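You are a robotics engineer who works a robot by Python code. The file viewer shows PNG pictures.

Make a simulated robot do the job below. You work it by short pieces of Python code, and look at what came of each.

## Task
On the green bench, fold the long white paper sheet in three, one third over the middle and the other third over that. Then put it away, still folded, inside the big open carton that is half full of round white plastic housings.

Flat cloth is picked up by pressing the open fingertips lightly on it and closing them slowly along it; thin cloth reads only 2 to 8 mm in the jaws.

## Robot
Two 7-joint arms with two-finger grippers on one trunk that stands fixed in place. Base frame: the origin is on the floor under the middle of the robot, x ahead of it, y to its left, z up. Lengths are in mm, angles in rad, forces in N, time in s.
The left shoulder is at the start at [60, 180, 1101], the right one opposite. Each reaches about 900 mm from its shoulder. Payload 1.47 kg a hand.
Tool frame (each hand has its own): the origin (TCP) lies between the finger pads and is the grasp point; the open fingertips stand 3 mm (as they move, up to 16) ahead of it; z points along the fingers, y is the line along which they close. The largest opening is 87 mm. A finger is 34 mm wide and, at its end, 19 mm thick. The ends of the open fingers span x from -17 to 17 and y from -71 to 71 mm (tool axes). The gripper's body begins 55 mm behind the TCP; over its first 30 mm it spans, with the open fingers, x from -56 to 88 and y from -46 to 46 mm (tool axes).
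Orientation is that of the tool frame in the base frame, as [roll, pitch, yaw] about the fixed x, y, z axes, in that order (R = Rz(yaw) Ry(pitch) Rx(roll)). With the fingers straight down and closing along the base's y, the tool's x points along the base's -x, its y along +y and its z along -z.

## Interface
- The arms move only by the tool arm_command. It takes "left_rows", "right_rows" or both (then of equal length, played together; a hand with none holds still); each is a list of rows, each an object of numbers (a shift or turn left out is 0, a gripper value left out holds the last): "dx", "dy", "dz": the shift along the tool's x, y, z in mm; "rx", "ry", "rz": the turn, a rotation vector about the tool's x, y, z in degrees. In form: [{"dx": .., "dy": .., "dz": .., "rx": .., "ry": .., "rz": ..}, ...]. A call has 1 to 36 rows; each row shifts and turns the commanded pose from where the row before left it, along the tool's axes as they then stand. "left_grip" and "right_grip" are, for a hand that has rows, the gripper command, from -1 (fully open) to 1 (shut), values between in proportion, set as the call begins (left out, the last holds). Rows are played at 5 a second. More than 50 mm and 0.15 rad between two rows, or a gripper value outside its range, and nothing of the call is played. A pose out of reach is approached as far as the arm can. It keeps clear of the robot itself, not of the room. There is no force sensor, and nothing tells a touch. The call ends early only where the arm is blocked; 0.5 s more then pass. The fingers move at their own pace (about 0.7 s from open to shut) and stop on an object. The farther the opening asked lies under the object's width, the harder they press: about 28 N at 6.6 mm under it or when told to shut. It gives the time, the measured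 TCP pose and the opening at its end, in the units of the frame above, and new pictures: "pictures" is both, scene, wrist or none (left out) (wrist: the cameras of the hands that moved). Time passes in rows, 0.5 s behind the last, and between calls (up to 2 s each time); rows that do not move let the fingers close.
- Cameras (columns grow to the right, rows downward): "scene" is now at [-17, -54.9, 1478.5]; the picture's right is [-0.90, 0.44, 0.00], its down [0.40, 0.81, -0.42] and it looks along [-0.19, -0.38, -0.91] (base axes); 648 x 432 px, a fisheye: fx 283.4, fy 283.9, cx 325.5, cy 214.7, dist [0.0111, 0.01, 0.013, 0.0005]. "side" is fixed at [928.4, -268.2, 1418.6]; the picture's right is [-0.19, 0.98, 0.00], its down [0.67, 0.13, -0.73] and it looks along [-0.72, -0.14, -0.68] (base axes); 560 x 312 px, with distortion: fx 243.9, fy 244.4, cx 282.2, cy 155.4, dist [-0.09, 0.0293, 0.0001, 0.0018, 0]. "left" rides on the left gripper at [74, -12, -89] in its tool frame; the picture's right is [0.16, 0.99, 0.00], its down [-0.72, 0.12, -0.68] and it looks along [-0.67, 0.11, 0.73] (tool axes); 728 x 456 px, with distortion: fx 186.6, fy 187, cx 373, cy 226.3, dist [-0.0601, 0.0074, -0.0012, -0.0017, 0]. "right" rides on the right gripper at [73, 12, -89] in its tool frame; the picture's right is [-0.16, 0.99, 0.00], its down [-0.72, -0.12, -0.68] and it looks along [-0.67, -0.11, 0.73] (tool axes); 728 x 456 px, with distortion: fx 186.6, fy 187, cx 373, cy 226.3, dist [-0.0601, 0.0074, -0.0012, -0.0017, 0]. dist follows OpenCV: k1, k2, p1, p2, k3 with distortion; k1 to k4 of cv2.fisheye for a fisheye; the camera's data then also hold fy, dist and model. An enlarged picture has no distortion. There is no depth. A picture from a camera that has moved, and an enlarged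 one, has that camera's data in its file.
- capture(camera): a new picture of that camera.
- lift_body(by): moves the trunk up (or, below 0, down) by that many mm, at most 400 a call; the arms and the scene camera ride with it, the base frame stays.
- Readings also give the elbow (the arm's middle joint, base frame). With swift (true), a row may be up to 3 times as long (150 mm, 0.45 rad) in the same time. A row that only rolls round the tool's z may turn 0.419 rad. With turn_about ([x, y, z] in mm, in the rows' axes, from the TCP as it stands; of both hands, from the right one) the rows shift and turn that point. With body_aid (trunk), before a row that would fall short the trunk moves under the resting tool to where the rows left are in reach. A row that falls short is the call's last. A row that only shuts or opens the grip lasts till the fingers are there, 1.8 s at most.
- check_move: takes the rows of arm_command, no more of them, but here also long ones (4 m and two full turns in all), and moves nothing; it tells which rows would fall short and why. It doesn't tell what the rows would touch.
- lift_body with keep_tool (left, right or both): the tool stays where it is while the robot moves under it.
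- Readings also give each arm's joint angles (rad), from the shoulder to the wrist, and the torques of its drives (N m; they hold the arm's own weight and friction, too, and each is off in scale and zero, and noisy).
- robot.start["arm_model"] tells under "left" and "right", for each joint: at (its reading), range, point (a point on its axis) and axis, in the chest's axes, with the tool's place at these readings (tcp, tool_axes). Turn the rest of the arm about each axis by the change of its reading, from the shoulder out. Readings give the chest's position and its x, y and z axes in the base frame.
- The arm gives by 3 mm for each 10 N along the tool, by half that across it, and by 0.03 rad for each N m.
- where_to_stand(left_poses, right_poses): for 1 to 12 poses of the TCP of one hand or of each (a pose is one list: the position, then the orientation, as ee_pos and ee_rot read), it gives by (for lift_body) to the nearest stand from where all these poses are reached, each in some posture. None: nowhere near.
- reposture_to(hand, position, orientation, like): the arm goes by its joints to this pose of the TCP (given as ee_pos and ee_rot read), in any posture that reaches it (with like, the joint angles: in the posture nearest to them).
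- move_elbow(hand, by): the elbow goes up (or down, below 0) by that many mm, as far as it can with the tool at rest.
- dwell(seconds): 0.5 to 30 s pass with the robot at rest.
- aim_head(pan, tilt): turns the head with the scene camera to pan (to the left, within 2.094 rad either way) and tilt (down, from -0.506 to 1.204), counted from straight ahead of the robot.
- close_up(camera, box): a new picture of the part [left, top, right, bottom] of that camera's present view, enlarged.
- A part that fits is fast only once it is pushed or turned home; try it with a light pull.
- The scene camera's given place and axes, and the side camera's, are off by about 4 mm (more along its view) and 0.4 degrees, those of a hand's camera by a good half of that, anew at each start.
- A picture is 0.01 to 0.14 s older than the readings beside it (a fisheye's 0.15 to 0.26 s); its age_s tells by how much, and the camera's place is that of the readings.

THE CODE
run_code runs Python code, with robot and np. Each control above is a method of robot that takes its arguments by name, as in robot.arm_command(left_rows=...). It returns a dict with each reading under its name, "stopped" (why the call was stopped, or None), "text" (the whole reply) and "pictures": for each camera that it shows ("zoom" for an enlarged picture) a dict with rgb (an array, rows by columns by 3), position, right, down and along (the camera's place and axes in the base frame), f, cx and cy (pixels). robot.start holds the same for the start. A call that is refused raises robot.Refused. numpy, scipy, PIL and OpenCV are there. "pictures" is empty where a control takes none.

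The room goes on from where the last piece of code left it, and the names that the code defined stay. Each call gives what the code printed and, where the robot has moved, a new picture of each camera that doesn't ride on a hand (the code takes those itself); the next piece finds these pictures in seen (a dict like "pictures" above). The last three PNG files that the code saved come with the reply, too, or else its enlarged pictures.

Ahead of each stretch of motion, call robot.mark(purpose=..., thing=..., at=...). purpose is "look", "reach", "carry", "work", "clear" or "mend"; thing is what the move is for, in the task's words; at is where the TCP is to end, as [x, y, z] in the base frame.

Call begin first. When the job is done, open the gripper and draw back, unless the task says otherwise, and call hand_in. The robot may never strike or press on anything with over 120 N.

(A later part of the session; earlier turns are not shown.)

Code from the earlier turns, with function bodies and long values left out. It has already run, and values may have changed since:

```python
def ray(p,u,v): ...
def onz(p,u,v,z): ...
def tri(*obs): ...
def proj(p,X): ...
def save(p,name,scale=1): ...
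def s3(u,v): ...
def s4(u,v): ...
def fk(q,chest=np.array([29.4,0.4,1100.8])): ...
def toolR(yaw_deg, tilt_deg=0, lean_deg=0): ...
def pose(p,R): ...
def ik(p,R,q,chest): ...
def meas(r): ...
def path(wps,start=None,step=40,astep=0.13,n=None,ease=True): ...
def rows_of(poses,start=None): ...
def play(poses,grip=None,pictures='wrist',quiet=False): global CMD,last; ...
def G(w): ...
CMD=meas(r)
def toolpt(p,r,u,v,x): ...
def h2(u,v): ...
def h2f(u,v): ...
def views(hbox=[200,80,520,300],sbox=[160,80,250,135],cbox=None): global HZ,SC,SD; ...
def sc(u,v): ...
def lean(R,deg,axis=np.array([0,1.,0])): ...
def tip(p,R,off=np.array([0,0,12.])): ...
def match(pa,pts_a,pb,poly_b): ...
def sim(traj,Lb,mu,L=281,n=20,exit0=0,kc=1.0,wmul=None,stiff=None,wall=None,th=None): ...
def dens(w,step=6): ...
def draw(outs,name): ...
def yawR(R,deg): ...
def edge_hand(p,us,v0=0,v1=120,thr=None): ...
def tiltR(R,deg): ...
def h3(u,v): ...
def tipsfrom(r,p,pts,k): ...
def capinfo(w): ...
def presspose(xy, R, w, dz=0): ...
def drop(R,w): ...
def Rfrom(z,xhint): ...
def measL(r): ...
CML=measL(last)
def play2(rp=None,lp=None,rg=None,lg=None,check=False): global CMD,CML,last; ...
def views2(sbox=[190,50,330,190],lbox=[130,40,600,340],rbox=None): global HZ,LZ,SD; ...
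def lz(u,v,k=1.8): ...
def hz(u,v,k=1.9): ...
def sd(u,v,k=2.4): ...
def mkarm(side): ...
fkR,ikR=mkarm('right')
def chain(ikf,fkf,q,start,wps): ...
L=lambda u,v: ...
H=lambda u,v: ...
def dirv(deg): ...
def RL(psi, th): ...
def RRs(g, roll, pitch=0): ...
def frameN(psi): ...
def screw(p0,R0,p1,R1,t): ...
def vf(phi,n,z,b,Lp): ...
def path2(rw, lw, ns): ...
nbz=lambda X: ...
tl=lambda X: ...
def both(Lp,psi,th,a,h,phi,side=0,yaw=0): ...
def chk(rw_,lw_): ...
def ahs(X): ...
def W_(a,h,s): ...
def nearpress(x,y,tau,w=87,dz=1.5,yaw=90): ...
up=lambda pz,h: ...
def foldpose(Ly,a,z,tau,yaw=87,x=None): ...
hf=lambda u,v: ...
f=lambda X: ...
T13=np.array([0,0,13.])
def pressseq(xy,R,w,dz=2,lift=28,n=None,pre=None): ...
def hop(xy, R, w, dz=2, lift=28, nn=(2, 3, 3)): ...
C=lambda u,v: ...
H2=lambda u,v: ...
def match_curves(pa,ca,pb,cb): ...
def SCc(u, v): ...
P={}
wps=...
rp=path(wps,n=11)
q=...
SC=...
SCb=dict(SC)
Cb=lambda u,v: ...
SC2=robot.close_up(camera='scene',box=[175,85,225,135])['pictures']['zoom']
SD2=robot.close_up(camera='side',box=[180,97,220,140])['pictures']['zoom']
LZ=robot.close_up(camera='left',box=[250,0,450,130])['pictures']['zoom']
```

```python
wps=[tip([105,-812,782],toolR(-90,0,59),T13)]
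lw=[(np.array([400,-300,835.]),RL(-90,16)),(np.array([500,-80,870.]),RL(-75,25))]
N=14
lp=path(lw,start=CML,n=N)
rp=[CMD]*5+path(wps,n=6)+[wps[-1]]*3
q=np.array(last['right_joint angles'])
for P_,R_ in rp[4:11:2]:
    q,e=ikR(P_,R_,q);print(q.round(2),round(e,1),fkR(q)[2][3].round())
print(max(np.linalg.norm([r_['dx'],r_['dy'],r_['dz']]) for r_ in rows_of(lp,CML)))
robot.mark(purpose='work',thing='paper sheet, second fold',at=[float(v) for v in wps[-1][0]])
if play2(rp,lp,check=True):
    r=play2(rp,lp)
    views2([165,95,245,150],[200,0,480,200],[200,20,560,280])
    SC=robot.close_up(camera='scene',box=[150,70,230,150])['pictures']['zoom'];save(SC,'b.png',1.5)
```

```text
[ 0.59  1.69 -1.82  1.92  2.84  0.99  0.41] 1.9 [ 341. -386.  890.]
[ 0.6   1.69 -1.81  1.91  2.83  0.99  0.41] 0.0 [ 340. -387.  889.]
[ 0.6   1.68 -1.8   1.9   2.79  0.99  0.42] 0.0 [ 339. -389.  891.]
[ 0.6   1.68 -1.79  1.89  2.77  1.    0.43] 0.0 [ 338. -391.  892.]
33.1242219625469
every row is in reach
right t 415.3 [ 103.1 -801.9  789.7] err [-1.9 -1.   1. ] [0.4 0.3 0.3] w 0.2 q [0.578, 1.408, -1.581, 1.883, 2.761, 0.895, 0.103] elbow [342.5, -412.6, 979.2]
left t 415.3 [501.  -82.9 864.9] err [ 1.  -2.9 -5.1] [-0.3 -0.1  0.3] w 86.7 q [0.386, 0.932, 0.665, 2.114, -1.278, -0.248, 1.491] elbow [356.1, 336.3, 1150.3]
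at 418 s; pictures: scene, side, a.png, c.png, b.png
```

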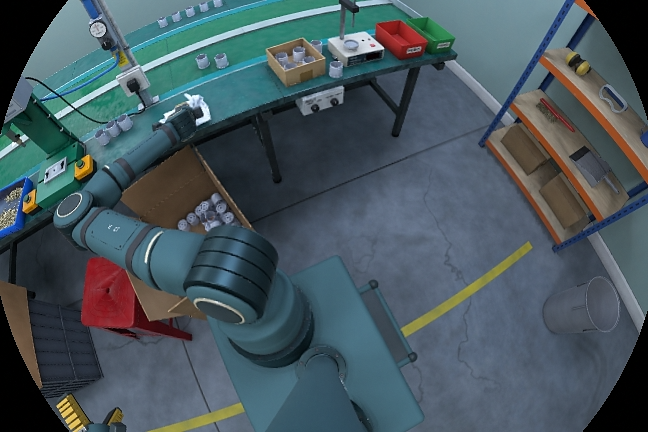

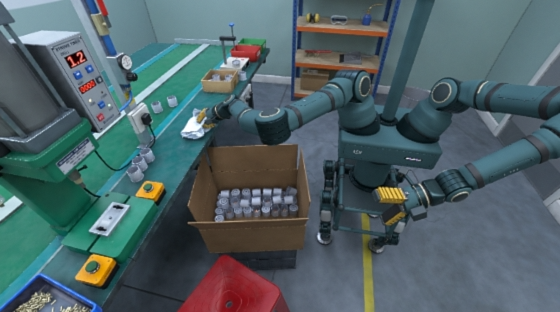

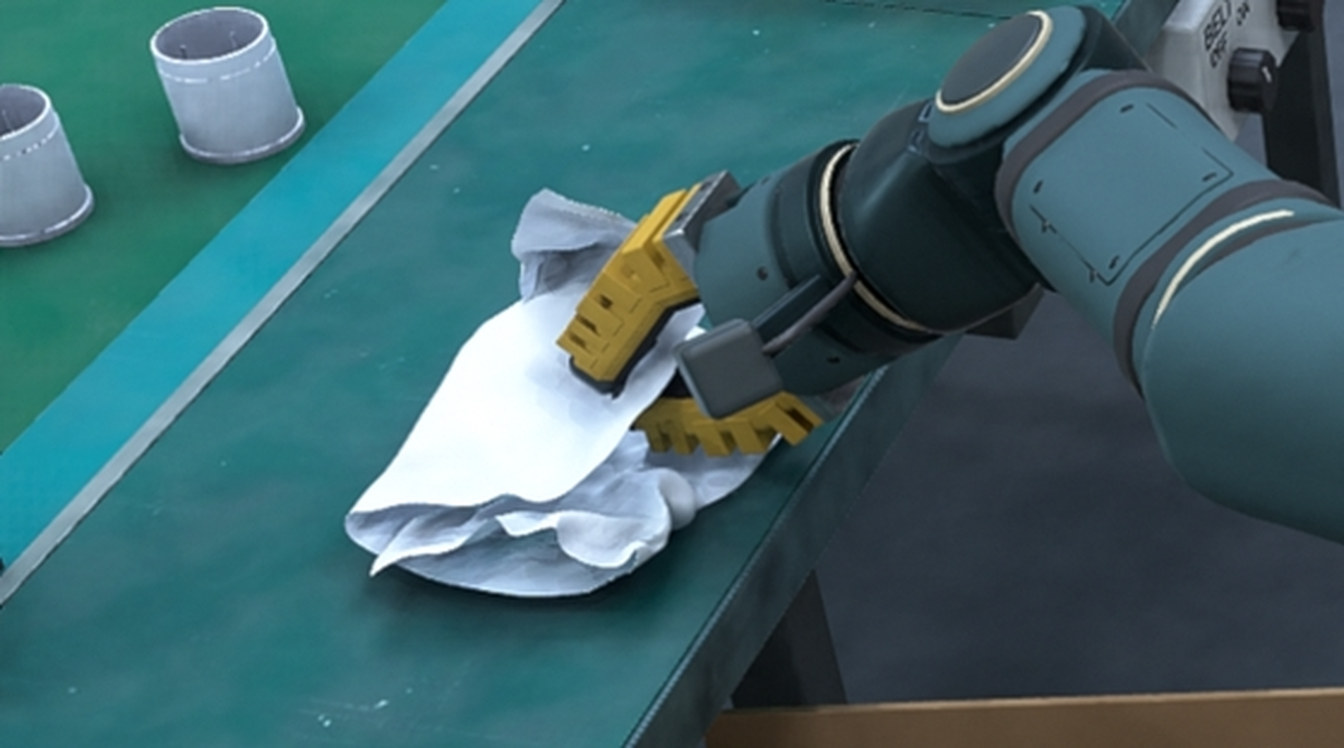

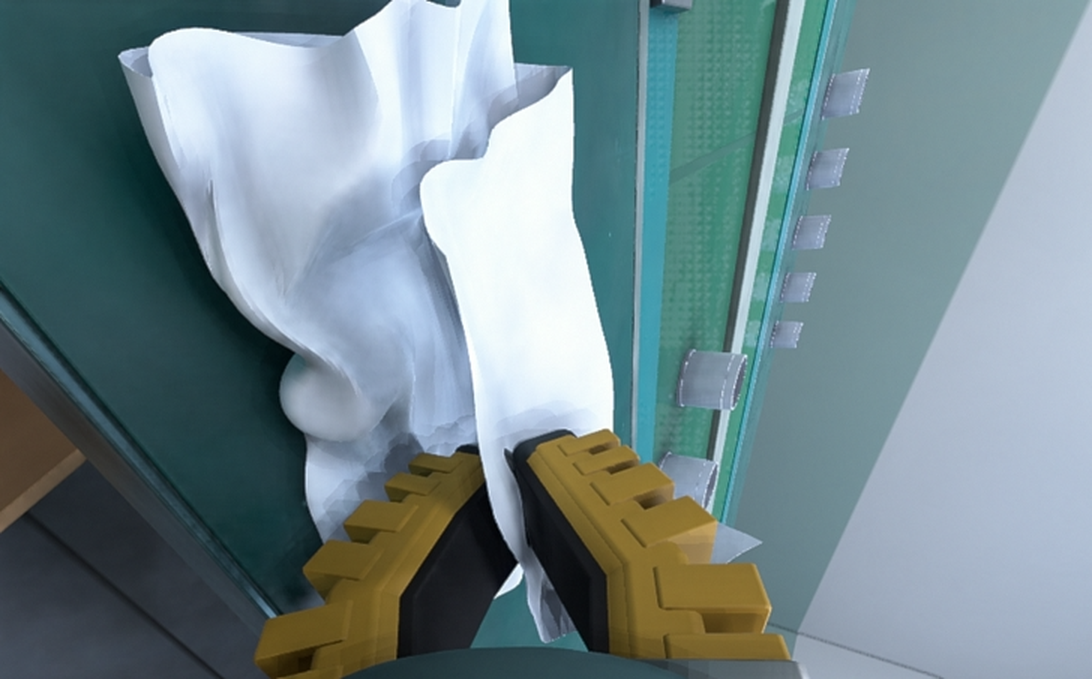

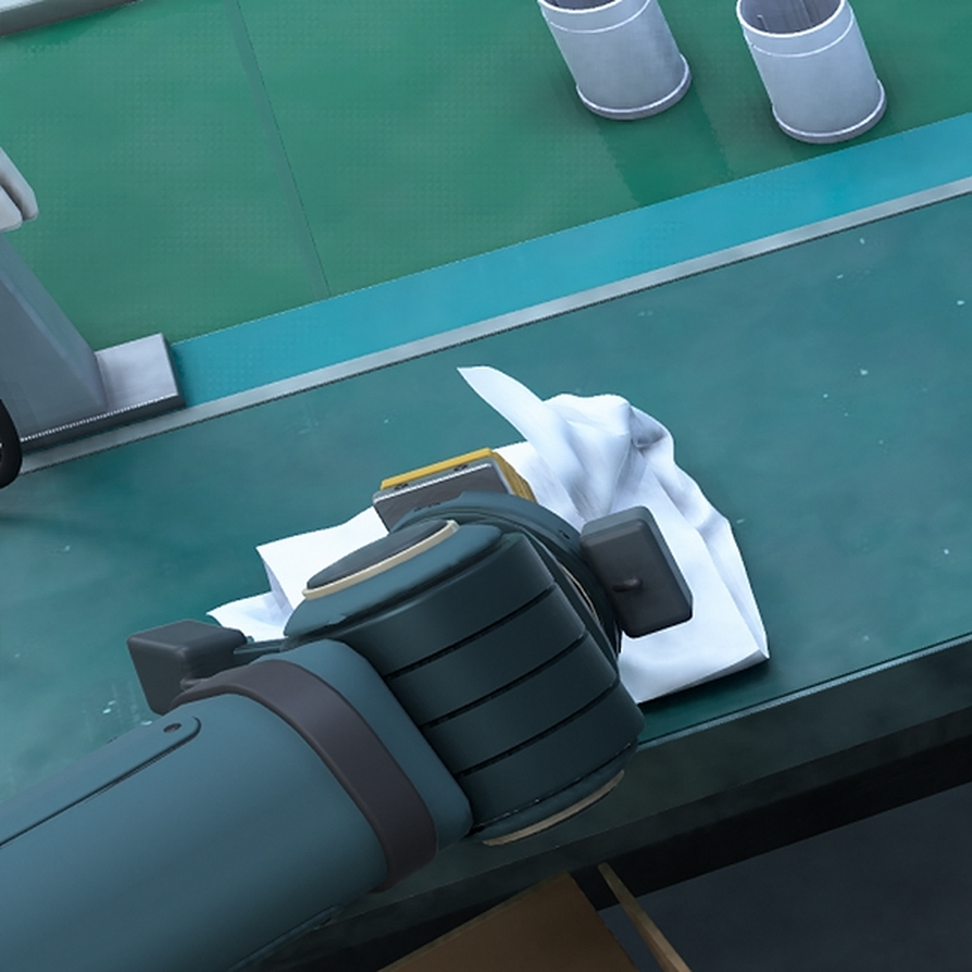

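```python
SCb=dict(SC);SCb['position']=np.array(SC['position'],float)+[0,11,0]
for nm,obs in dict(A1=(sd(547,188),Cb(458,369),H(762,543)),foot_px=(sd(650,560),H(120,55)),A2=(sd(545,500),H(428,172)),NB=(sd(371,575),Cb(206,613)),kink=(sd(346,520),H(572,67),Cb(257,546))).items():
    P[nm]=tri(*obs);print(nm,P[nm])
print(onz(*Cb(768,657),752))
SD2=robot.close_up(camera='side',box=[180,105,220,142])['pictures']['zoom'];save(SD2,'a.png',2.4)
HZ2=robot.close_up(camera='right',box=[220,0,440,180])['pictures']['zoom'];save(HZ2,'c.png',1.5)
SC2=robot.close_up(camera='scene',box=[175,88,220,133])['pictures']['zoom'];save(SC2,'b.png',1.5)
```

```text
A1 (array([  89. , -829.1,  846.2]), [3.5, 2.9, 1.8])
foot_px (array([ 188.1, -765.4,  775.5]), [4.6, 4.6])
A2 (array([ 174.9, -802.4,  784. ]), [1.8, 1.8])
NB (array([ 210. , -848.9,  775. ]), [3.3, 3.3])
kink (array([ 186.7, -869.7,  778. ]), [4.5, 1.1, 3.4])
[  39.00484877 -772.76165895  752.        ]
at 421 s; pictures: a.png, c.png, b.png
```

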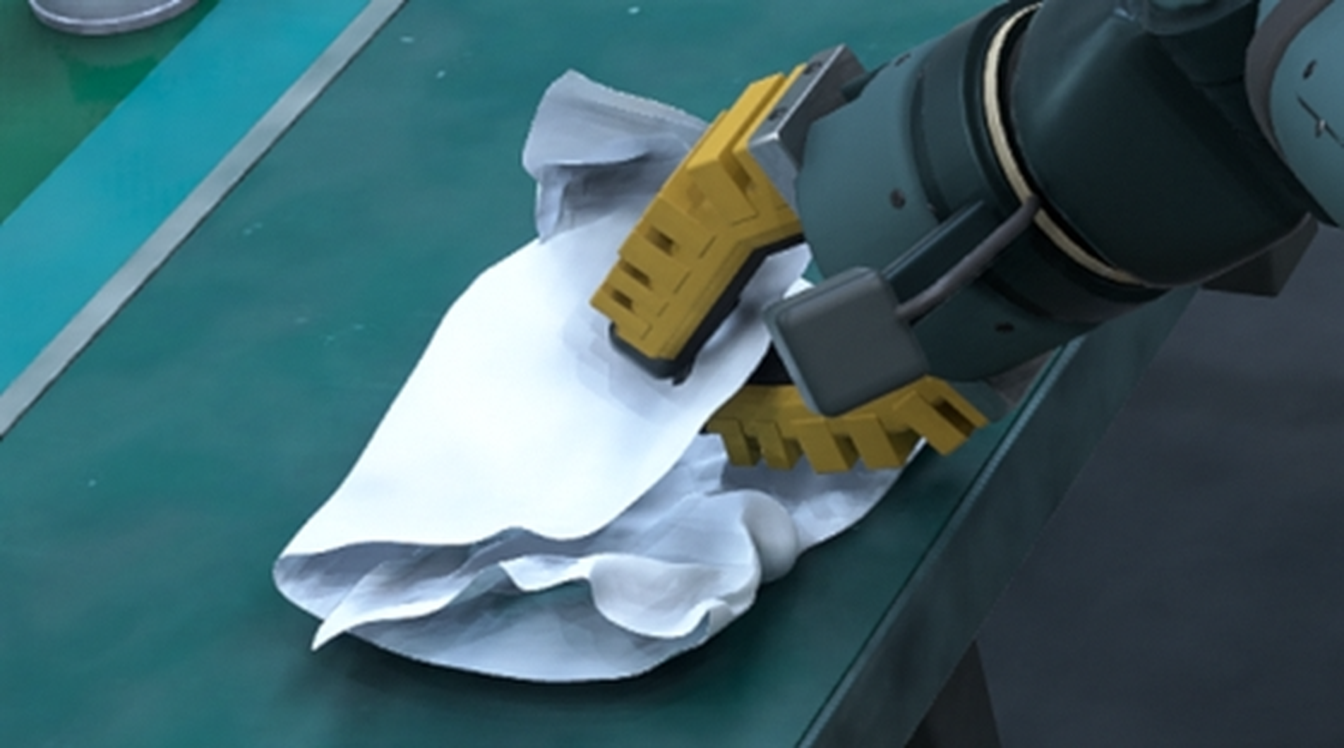

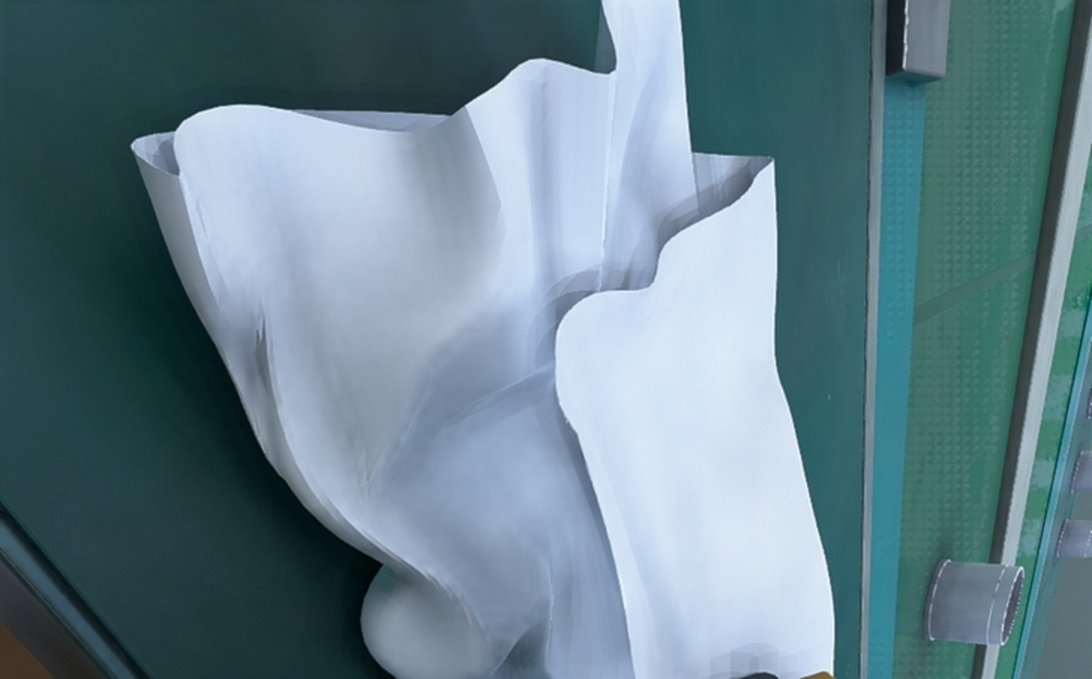

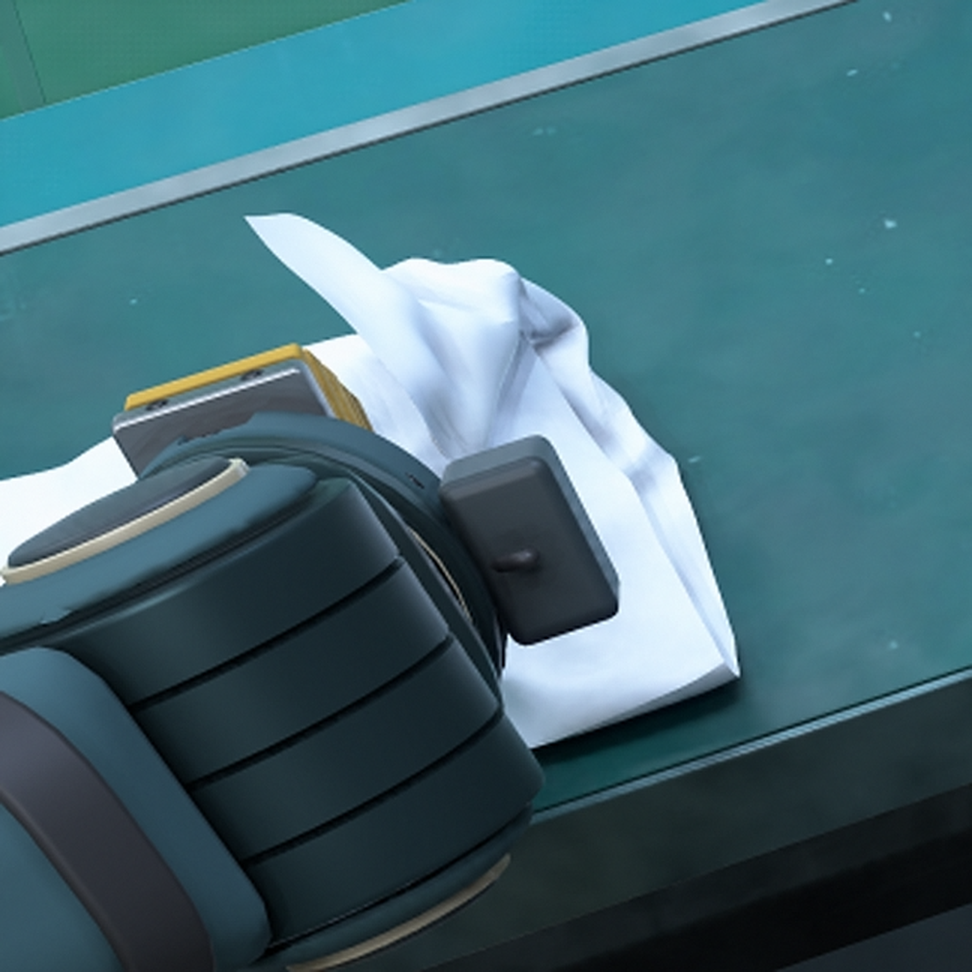

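```python
R0=CMD[1]
p1=(CMD[0]+[0,2,10],R0)
robot.mark(purpose='clear',thing='paper sheet',at=[float(v) for v in p1[0]])
r=play2(path([p1],n=2,ease=False)+[p1],rg=G(26))
views2([175,100,235,145],[200,0,480,200],[200,0,560,280])
SC=robot.close_up(camera='scene',box=[150,70,230,150])['pictures']['zoom'];save(SC,'b.png',1.5)
```

```text
right t 422.0 [ 102.9 -800.2  800.3] err [-2.1 -1.3  1.6] [0.4 0.3 0.3] w 27.6 q [0.565, 1.389, -1.593, 1.899, 2.742, 0.901, 0.103] elbow [343.3, -413.5, 986.9]
left t 422.0 [500.9 -83.4 864.9] err [ 0.9 -3.4 -5.1] [-0.3 -0.2  0.2] w 86.7 q [0.384, 0.932, 0.665, 2.114, -1.278, -0.248, 1.489] elbow [356.2, 335.6, 1150.6]
at 422 s; pictures: scene, side, a.png, c.png, b.png
```

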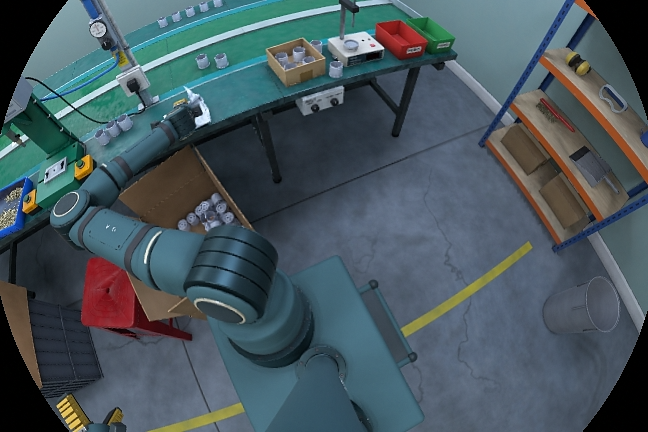

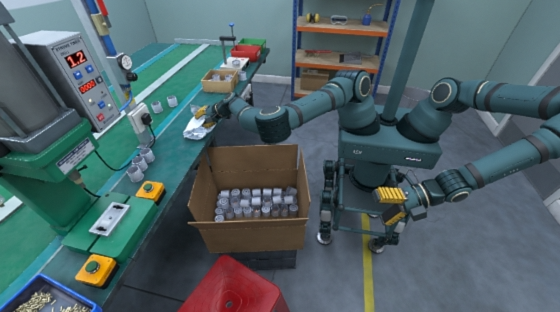

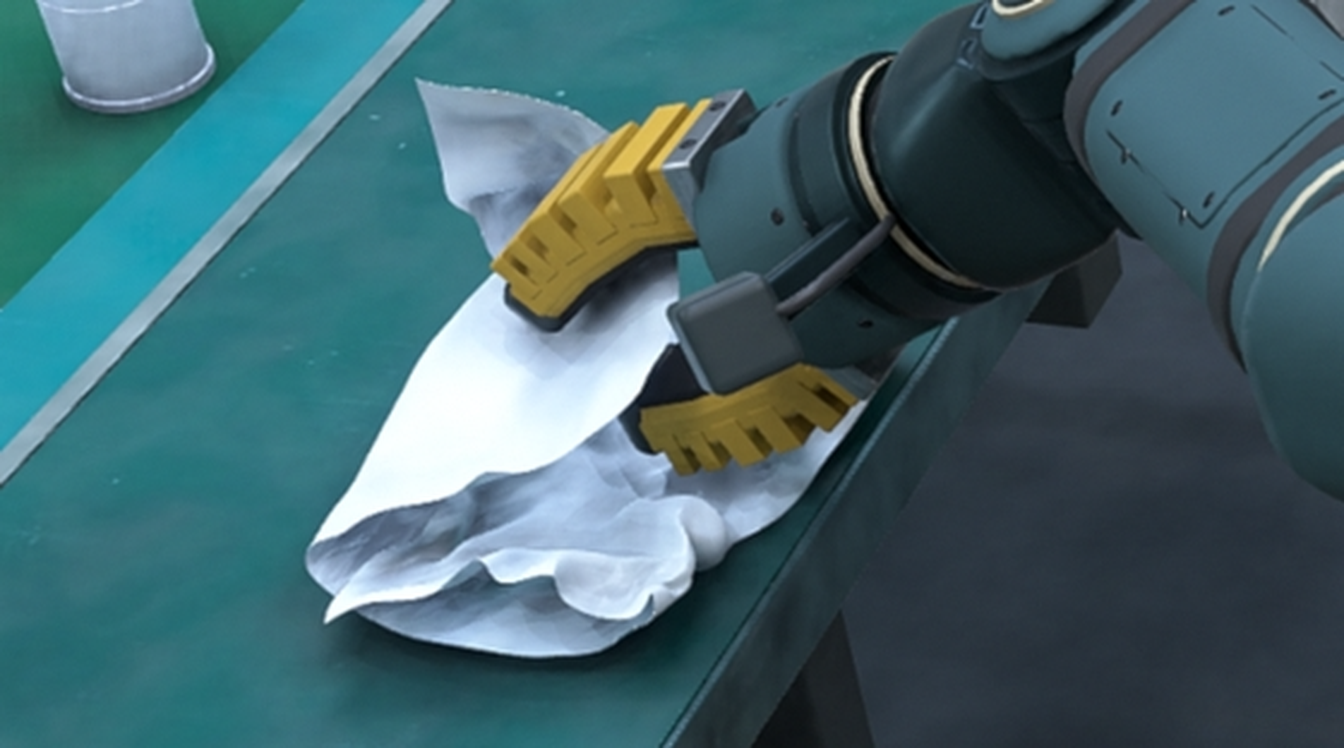

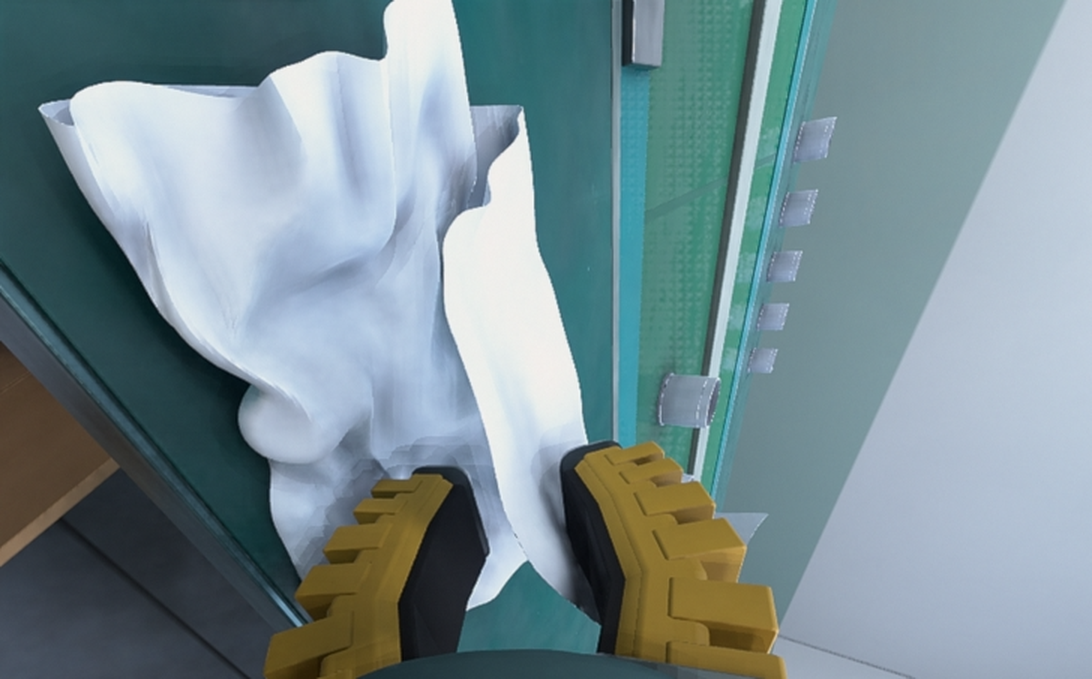

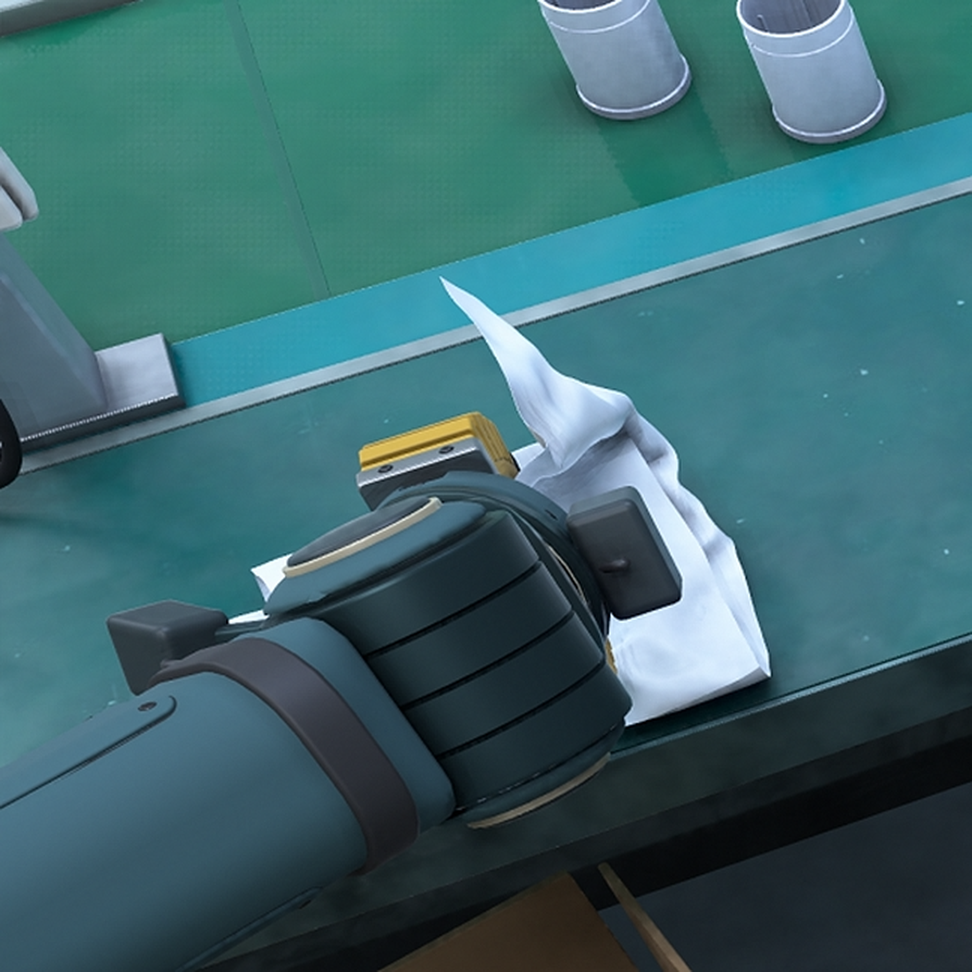

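```python
SD2=robot.close_up(camera='side',box=[182,115,212,140])['pictures']['zoom'];
def enh(p,name,scale,lo=90,hi=255):
    a=np.clip((p['rgb'].astype(float)-lo)/(hi-lo),0,1)*255;save(a.astype(np.uint8),name,scale)
enh(SD2,'a.png',2.4)
HZ2=robot.close_up(camera='right',box=[290,40,420,150])['pictures']['zoom'];enh(HZ2,'c.png',1.5,150)
LZ=robot.close_up(camera='left',box=[150,0,450,150])['pictures']['zoom'];save(LZ,'b.png',1.5)
print(proj(robot.capture(camera='left')['pictures']['left'],[[170,-800,790]]))
```

```text
[[   81.03596378 -2009.86030469]]
at 422 s; pictures: a.png, c.png, b.png
```

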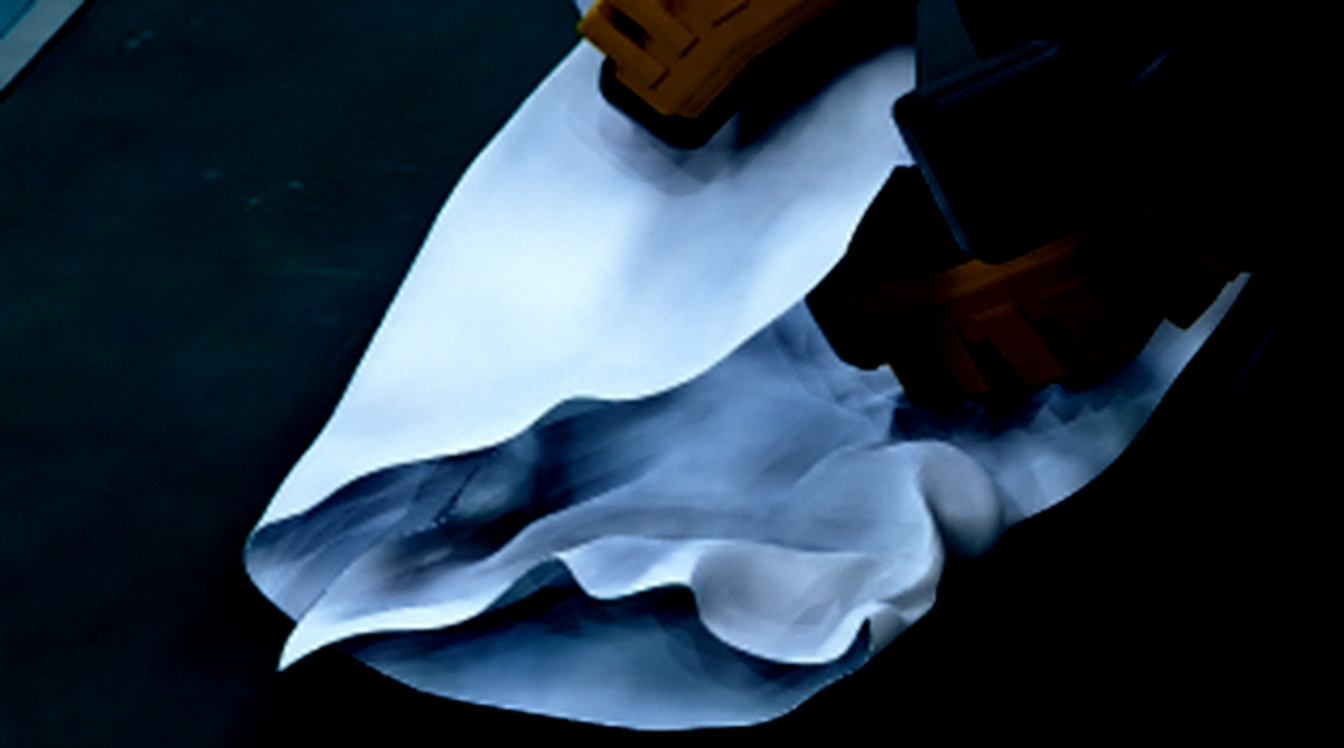

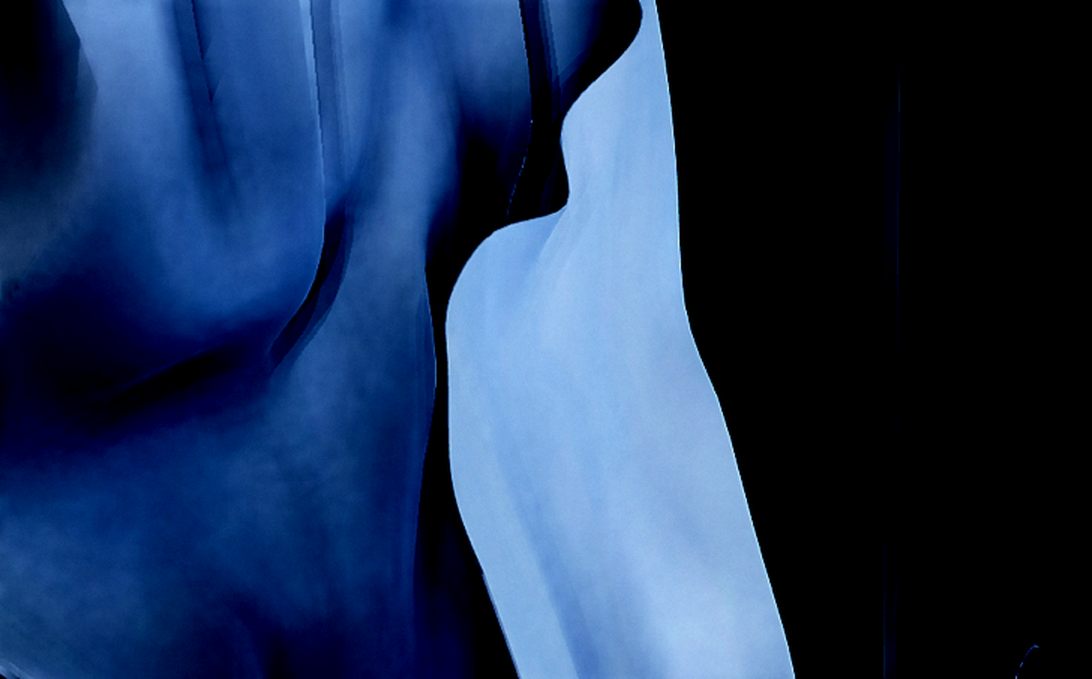

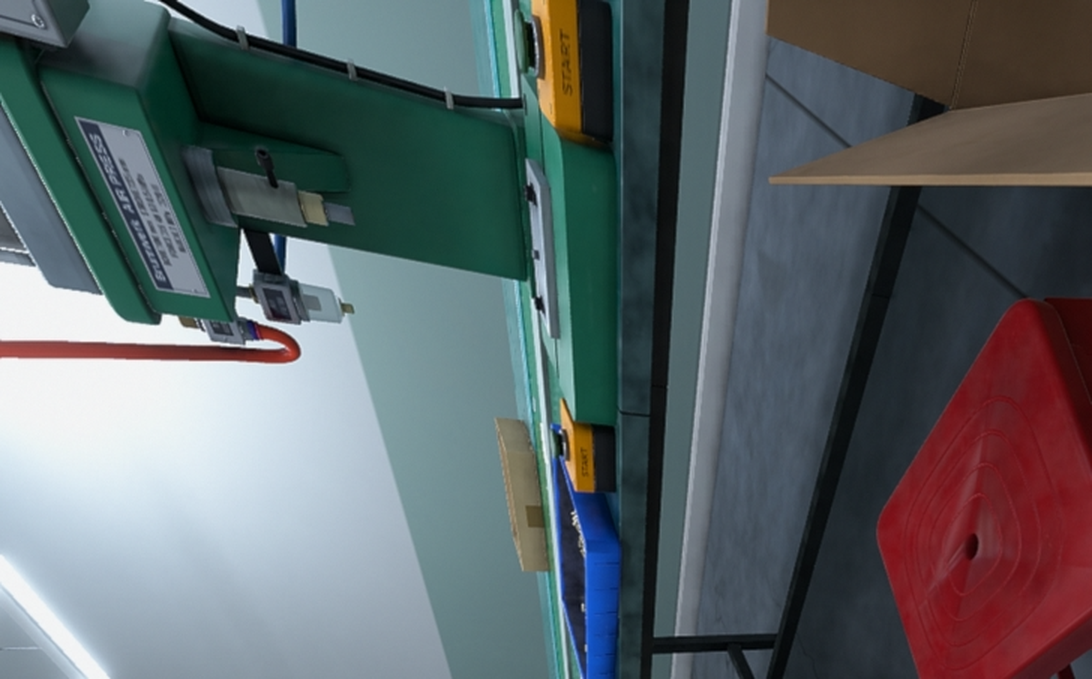

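```python
R1=toolR(-90,0,44)
p1=(CMD[0]+[0,16,24],R1)
print('low point now',CMD[0][2]-drop(CMD[1],27),'then',p1[0][2]-drop(R1,46))
robot.mark(purpose='clear',thing='paper sheet',at=[float(v) for v in p1[0]])
r=play2(path([p1],n=4,ease=False),rg=G(44))
views2([175,100,235,145],[200,0,480,200],[200,0,560,280])
SC=robot.close_up(camera='scene',box=[150,70,230,150])['pictures']['zoom'];save(SC,'b.png',1.5)
```

```text
low point now 759.1438861529471 then 784.0783778918938
right t 423.4 [ 103.7 -784.2  822.2] err [-1.3 -1.3 -0.5] [0.2 0.3 0.3] w 45.3 q [0.541, 1.192, -1.609, 1.878, 2.236, 0.89, 0.284] elbow [328.8, -419.1, 1059.9]
left t 423.4 [500.9 -83.4 864.7] err [ 0.9 -3.4 -5.3] [-0.3 -0.2  0.2] w 86.7 q [0.384, 0.934, 0.663, 2.114, -1.276, -0.25, 1.487] elbow [355.2, 336.5, 1151.5]
at 424 s; pictures: scene, side, a.png, c.png, b.png
```

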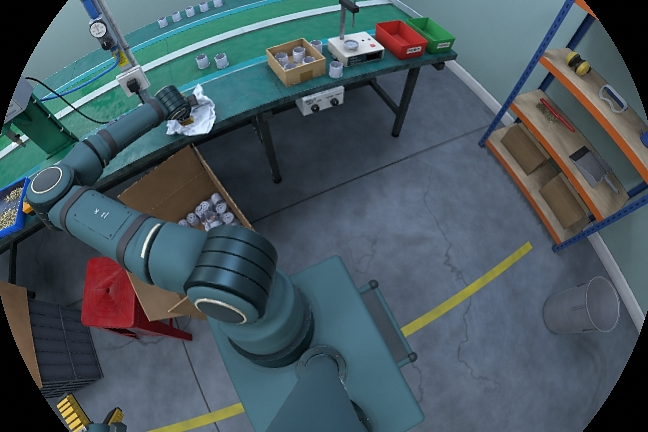

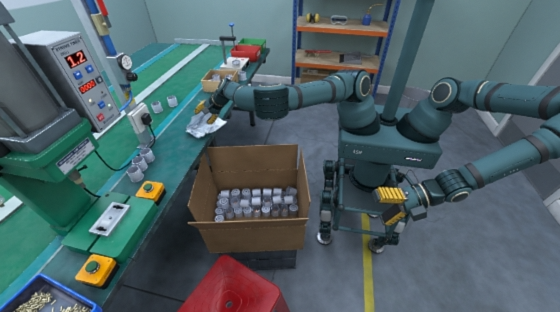

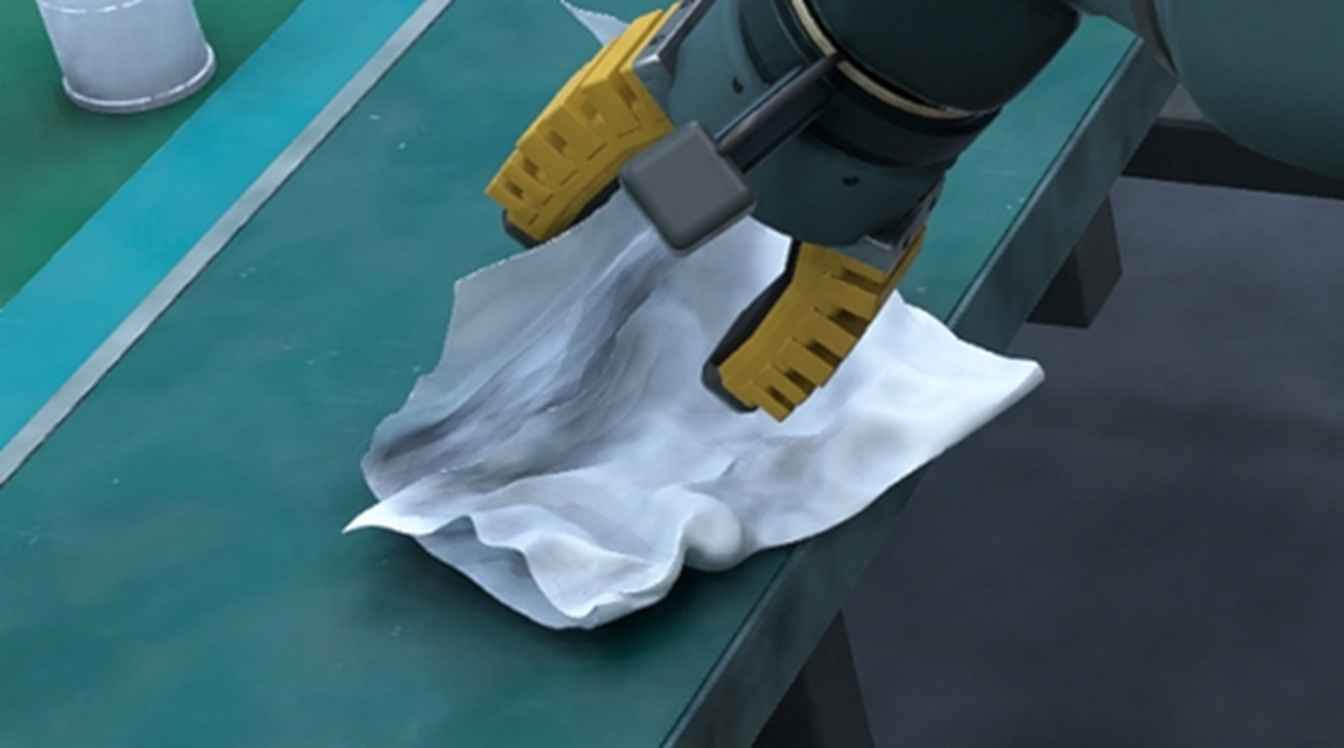

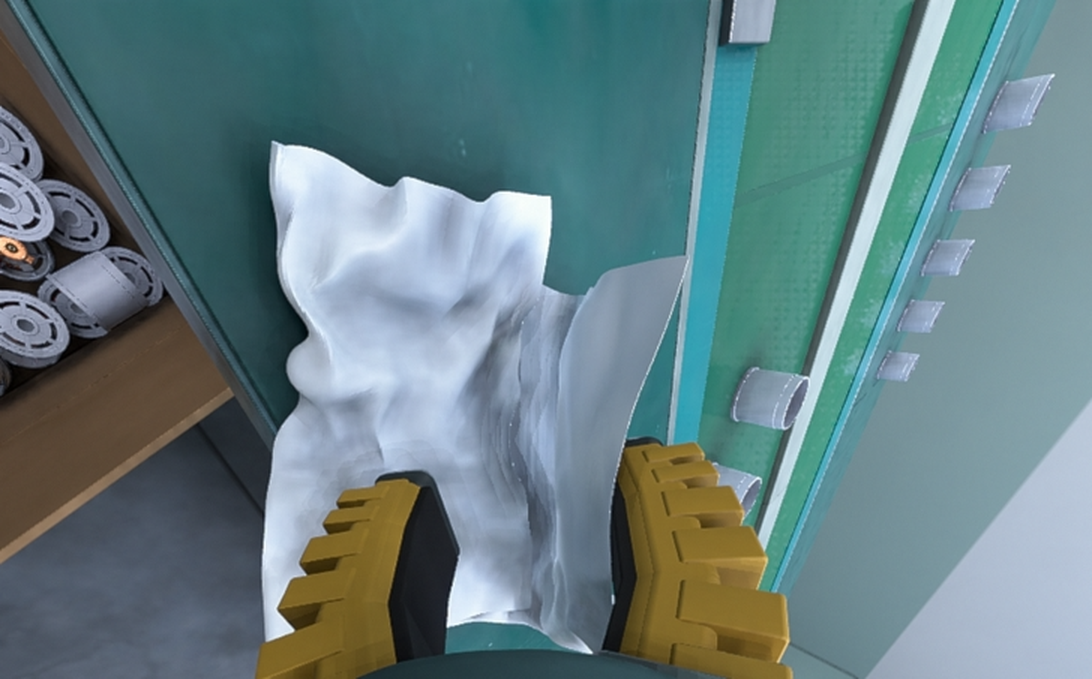

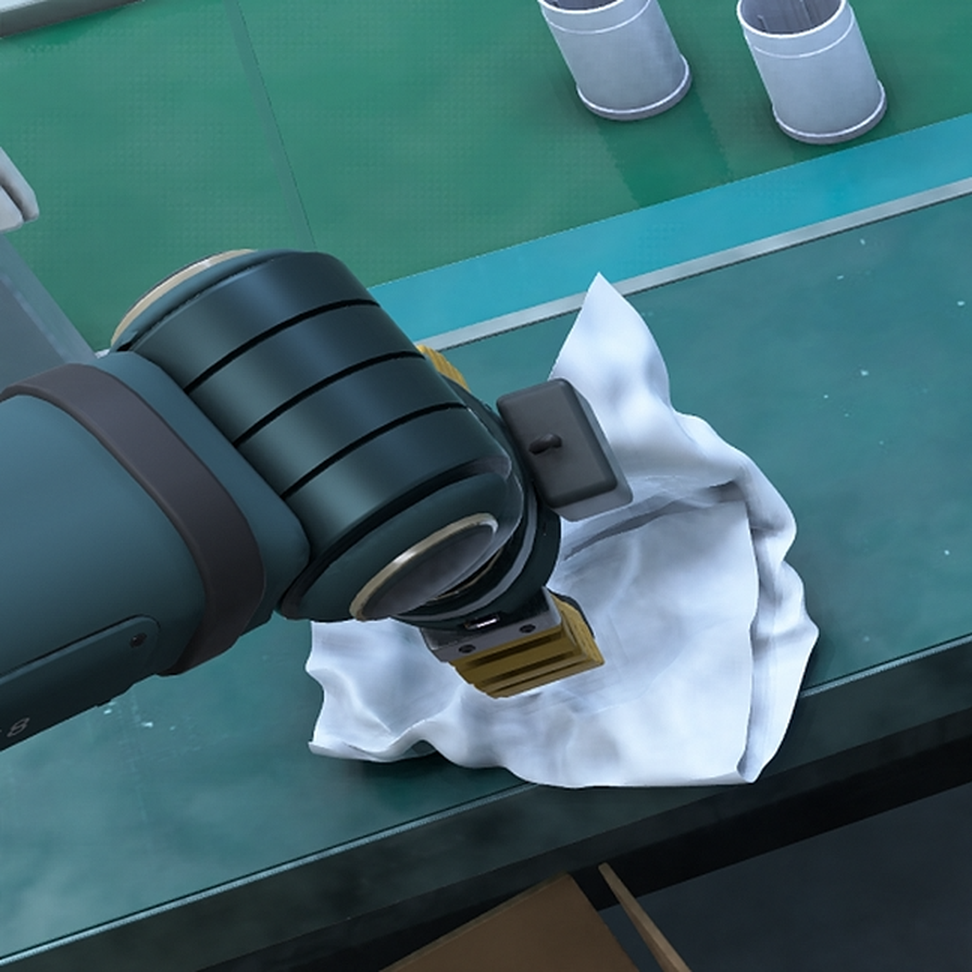

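```python
SCb=dict(SC);SCb['position']=np.array(SC['position'],float)+[0,11,0]
for nm,obs in dict(A1=(sd(560,0),Cb(598,273)),foot_px=(sd(590,622),H(273,142),Cb(310,747)),foot_mx=(sd(1043,374),Cb(754,781)),A2=(sd(457,282),H(686,255)),NB=(sd(343,531),H(551,196)),kink=(sd(361,466),H(582,295))).items():
    P[nm]=tri(*obs);print(nm,P[nm])
print(np.linalg.norm(P['A2'][0]-P['kink'][0]),np.linalg.norm(P['foot_px'][0]-P['kink'][0]),np.linalg.norm(P['A2'][0]-P['A1'][0]))
p,R=meas(last);yi,yo,zi,zo=capinfo(45)
print('far tip',p+R@[0,yi,zi],'near tip',p+R@[0,-yi,zi])
SD2=robot.close_up(camera='side',box=[178,92,228,142])['pictures']['zoom'];save(SD2,'a.png',2.4)
HZ2=robot.close_up(camera='right',box=[330,60,480,330])['pictures']['zoom'];save(HZ2,'c.png',1.5)
```

```text
A1 (array([  34.4, -836.4,  858.8]), [2.8, 2.8])
foot_px (array([ 190.9, -777.4,  769.3]), [3.5, 0.5, 3.2])
foot_mx (array([  57.9, -700.6,  765.9]), [1.9, 1.9])
A2 (array([ 164.1, -803.2,  853. ]), [1.1, 1.1])
NB (array([ 171.4, -856.2,  772.1]), [2.1, 2.1])
kink (array([ 140.9, -867.6,  771.6]), [3.5, 3.5])
106.35581789446213 103.15682236284718 134.00735054466224
far tip [ 103.91502772 -812.85896205  829.37843153] near tip [ 103.47955994 -775.77995161  793.88098848]
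at 424 s; pictures: a.png, c.png
```

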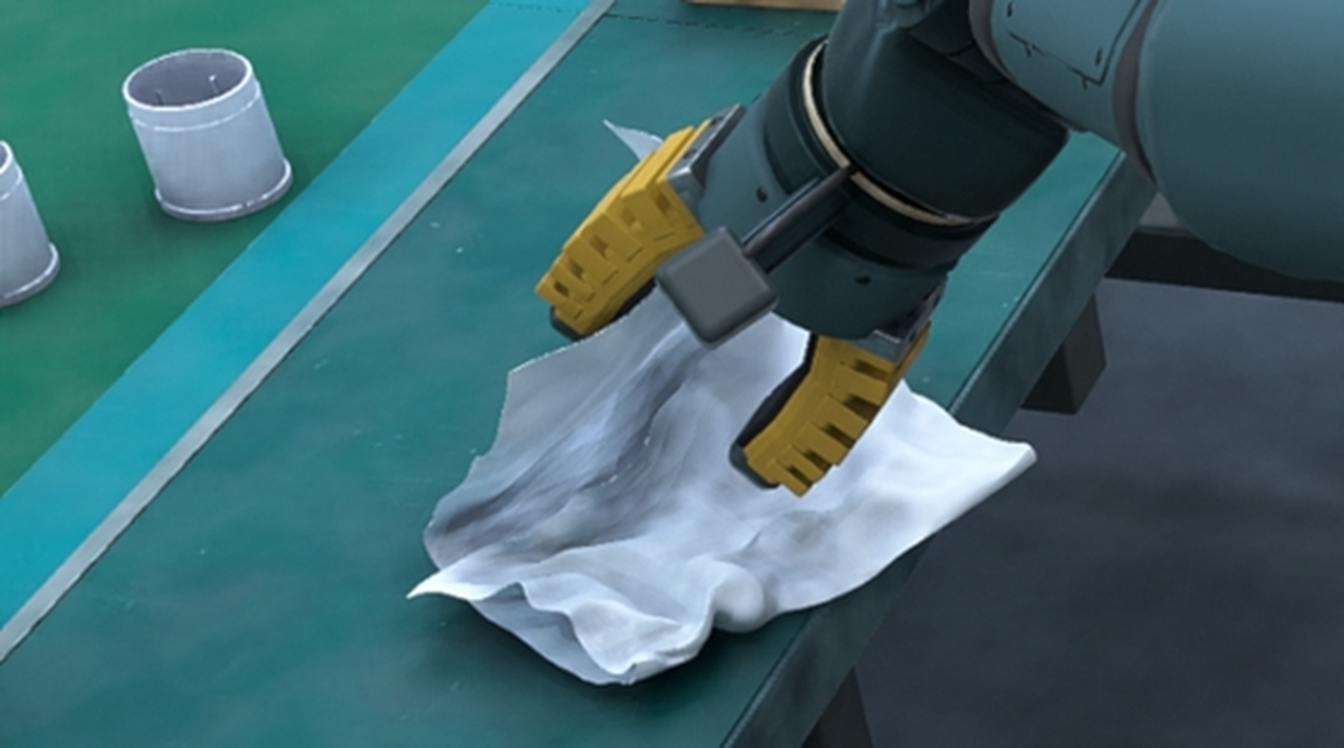

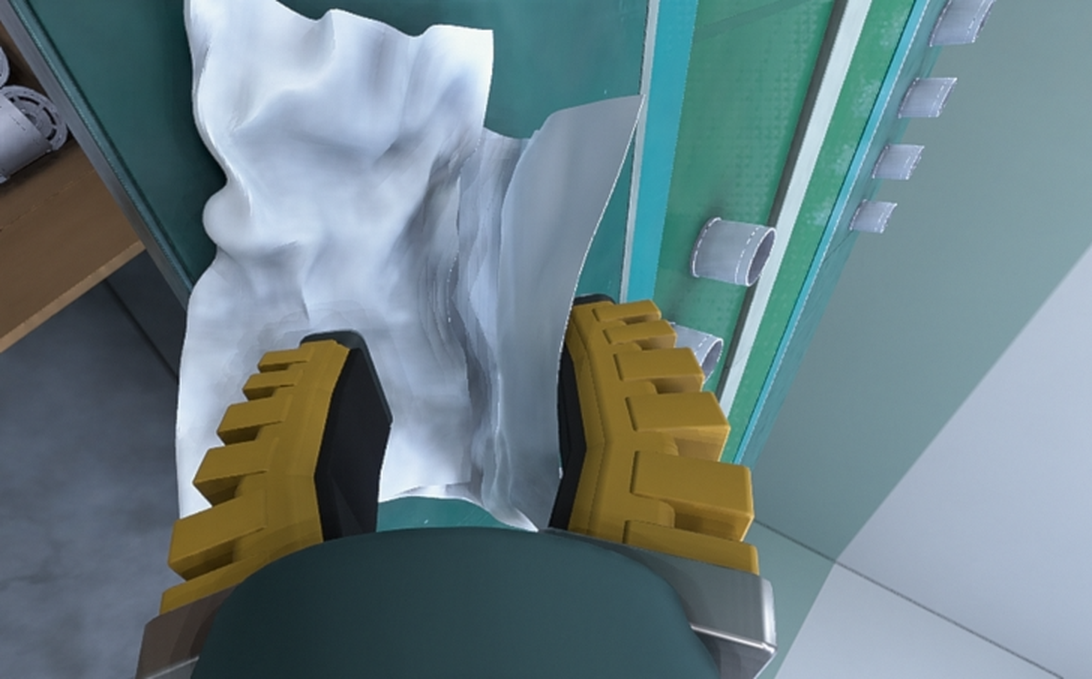

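```python
def far(p,R,w):
    yi,yo,zi,zo=capinfo(w);return (np.array(p,float)-R@np.array([0,yi,zi]),R)
a=far([100,-811,819],toolR(-105,0,21),45)
b=far([97,-814,802],toolR(-110,0,15),87)
c=far([98,-811,778],toolR(-112,0,11),87)
print(a[0],b[0],c[0])
robot.mark(purpose='work',thing='paper sheet, crease the second fold',at=[float(v) for v in c[0]])
rp1=path([a],n=4,ease=False);rp2=path([b],start=a,n=3,ease=False)+path([c],start=b,n=3,ease=False)
if play2(rp1+rp2,check=True):
    r=play2(rp1)
    r=play2(rp2,rg=-1)
    views2([175,95,235,145],[200,0,480,200],[200,20,560,330])
    SC=robot.close_up(camera='scene',box=[150,70,230,150])['pictures']['zoom'];save(SC,'b.png',1.5)
```

```text
[ 107.55907298 -782.78915556  823.46328287] [ 116.80142393 -759.59603489  790.11041673] [ 119.94589097 -756.68201376  770.17796441]
every row is in reach
right t 424.8 [ 107.2 -783.   823.3] err [-0.4 -0.2 -0.2] [0.5 0.5 0.2] w 45.3 q [0.618, 1.107, -1.604, 1.599, 1.492, 0.983, 1.077] elbow [303.8, -439.9, 1080.6]
left t 424.8 [501.  -83.3 864.8] err [ 1.  -3.3 -5.2] [-0.3 -0.2  0.2] w 86.7 q [0.384, 0.932, 0.667, 2.114, -1.278, -0.248, 1.491] elbow [358.6, 334.2, 1149.9]
right t 426.5 [ 118.1 -757.4  770.1] err [-1.8 -0.7 -0.1] [0.2 0.2 0.2] w 87.3 q [0.656, 1.162, -1.531, 1.562, 1.435, 1.075, 1.258] elbow [300.8, -448.9, 1057.0]
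left t 426.5 [500.9 -83.4 864.8] err [ 0.9 -3.4 -5.2] [-0.3 -0.2  0.2] w 86.7 q [0.386, 0.934, 0.667, 2.112, -1.279, -0.248, 1.491] elbow [358.6, 334.2, 1149.9]
at 427 s; pictures: scene, side, a.png, c.png, b.png
```

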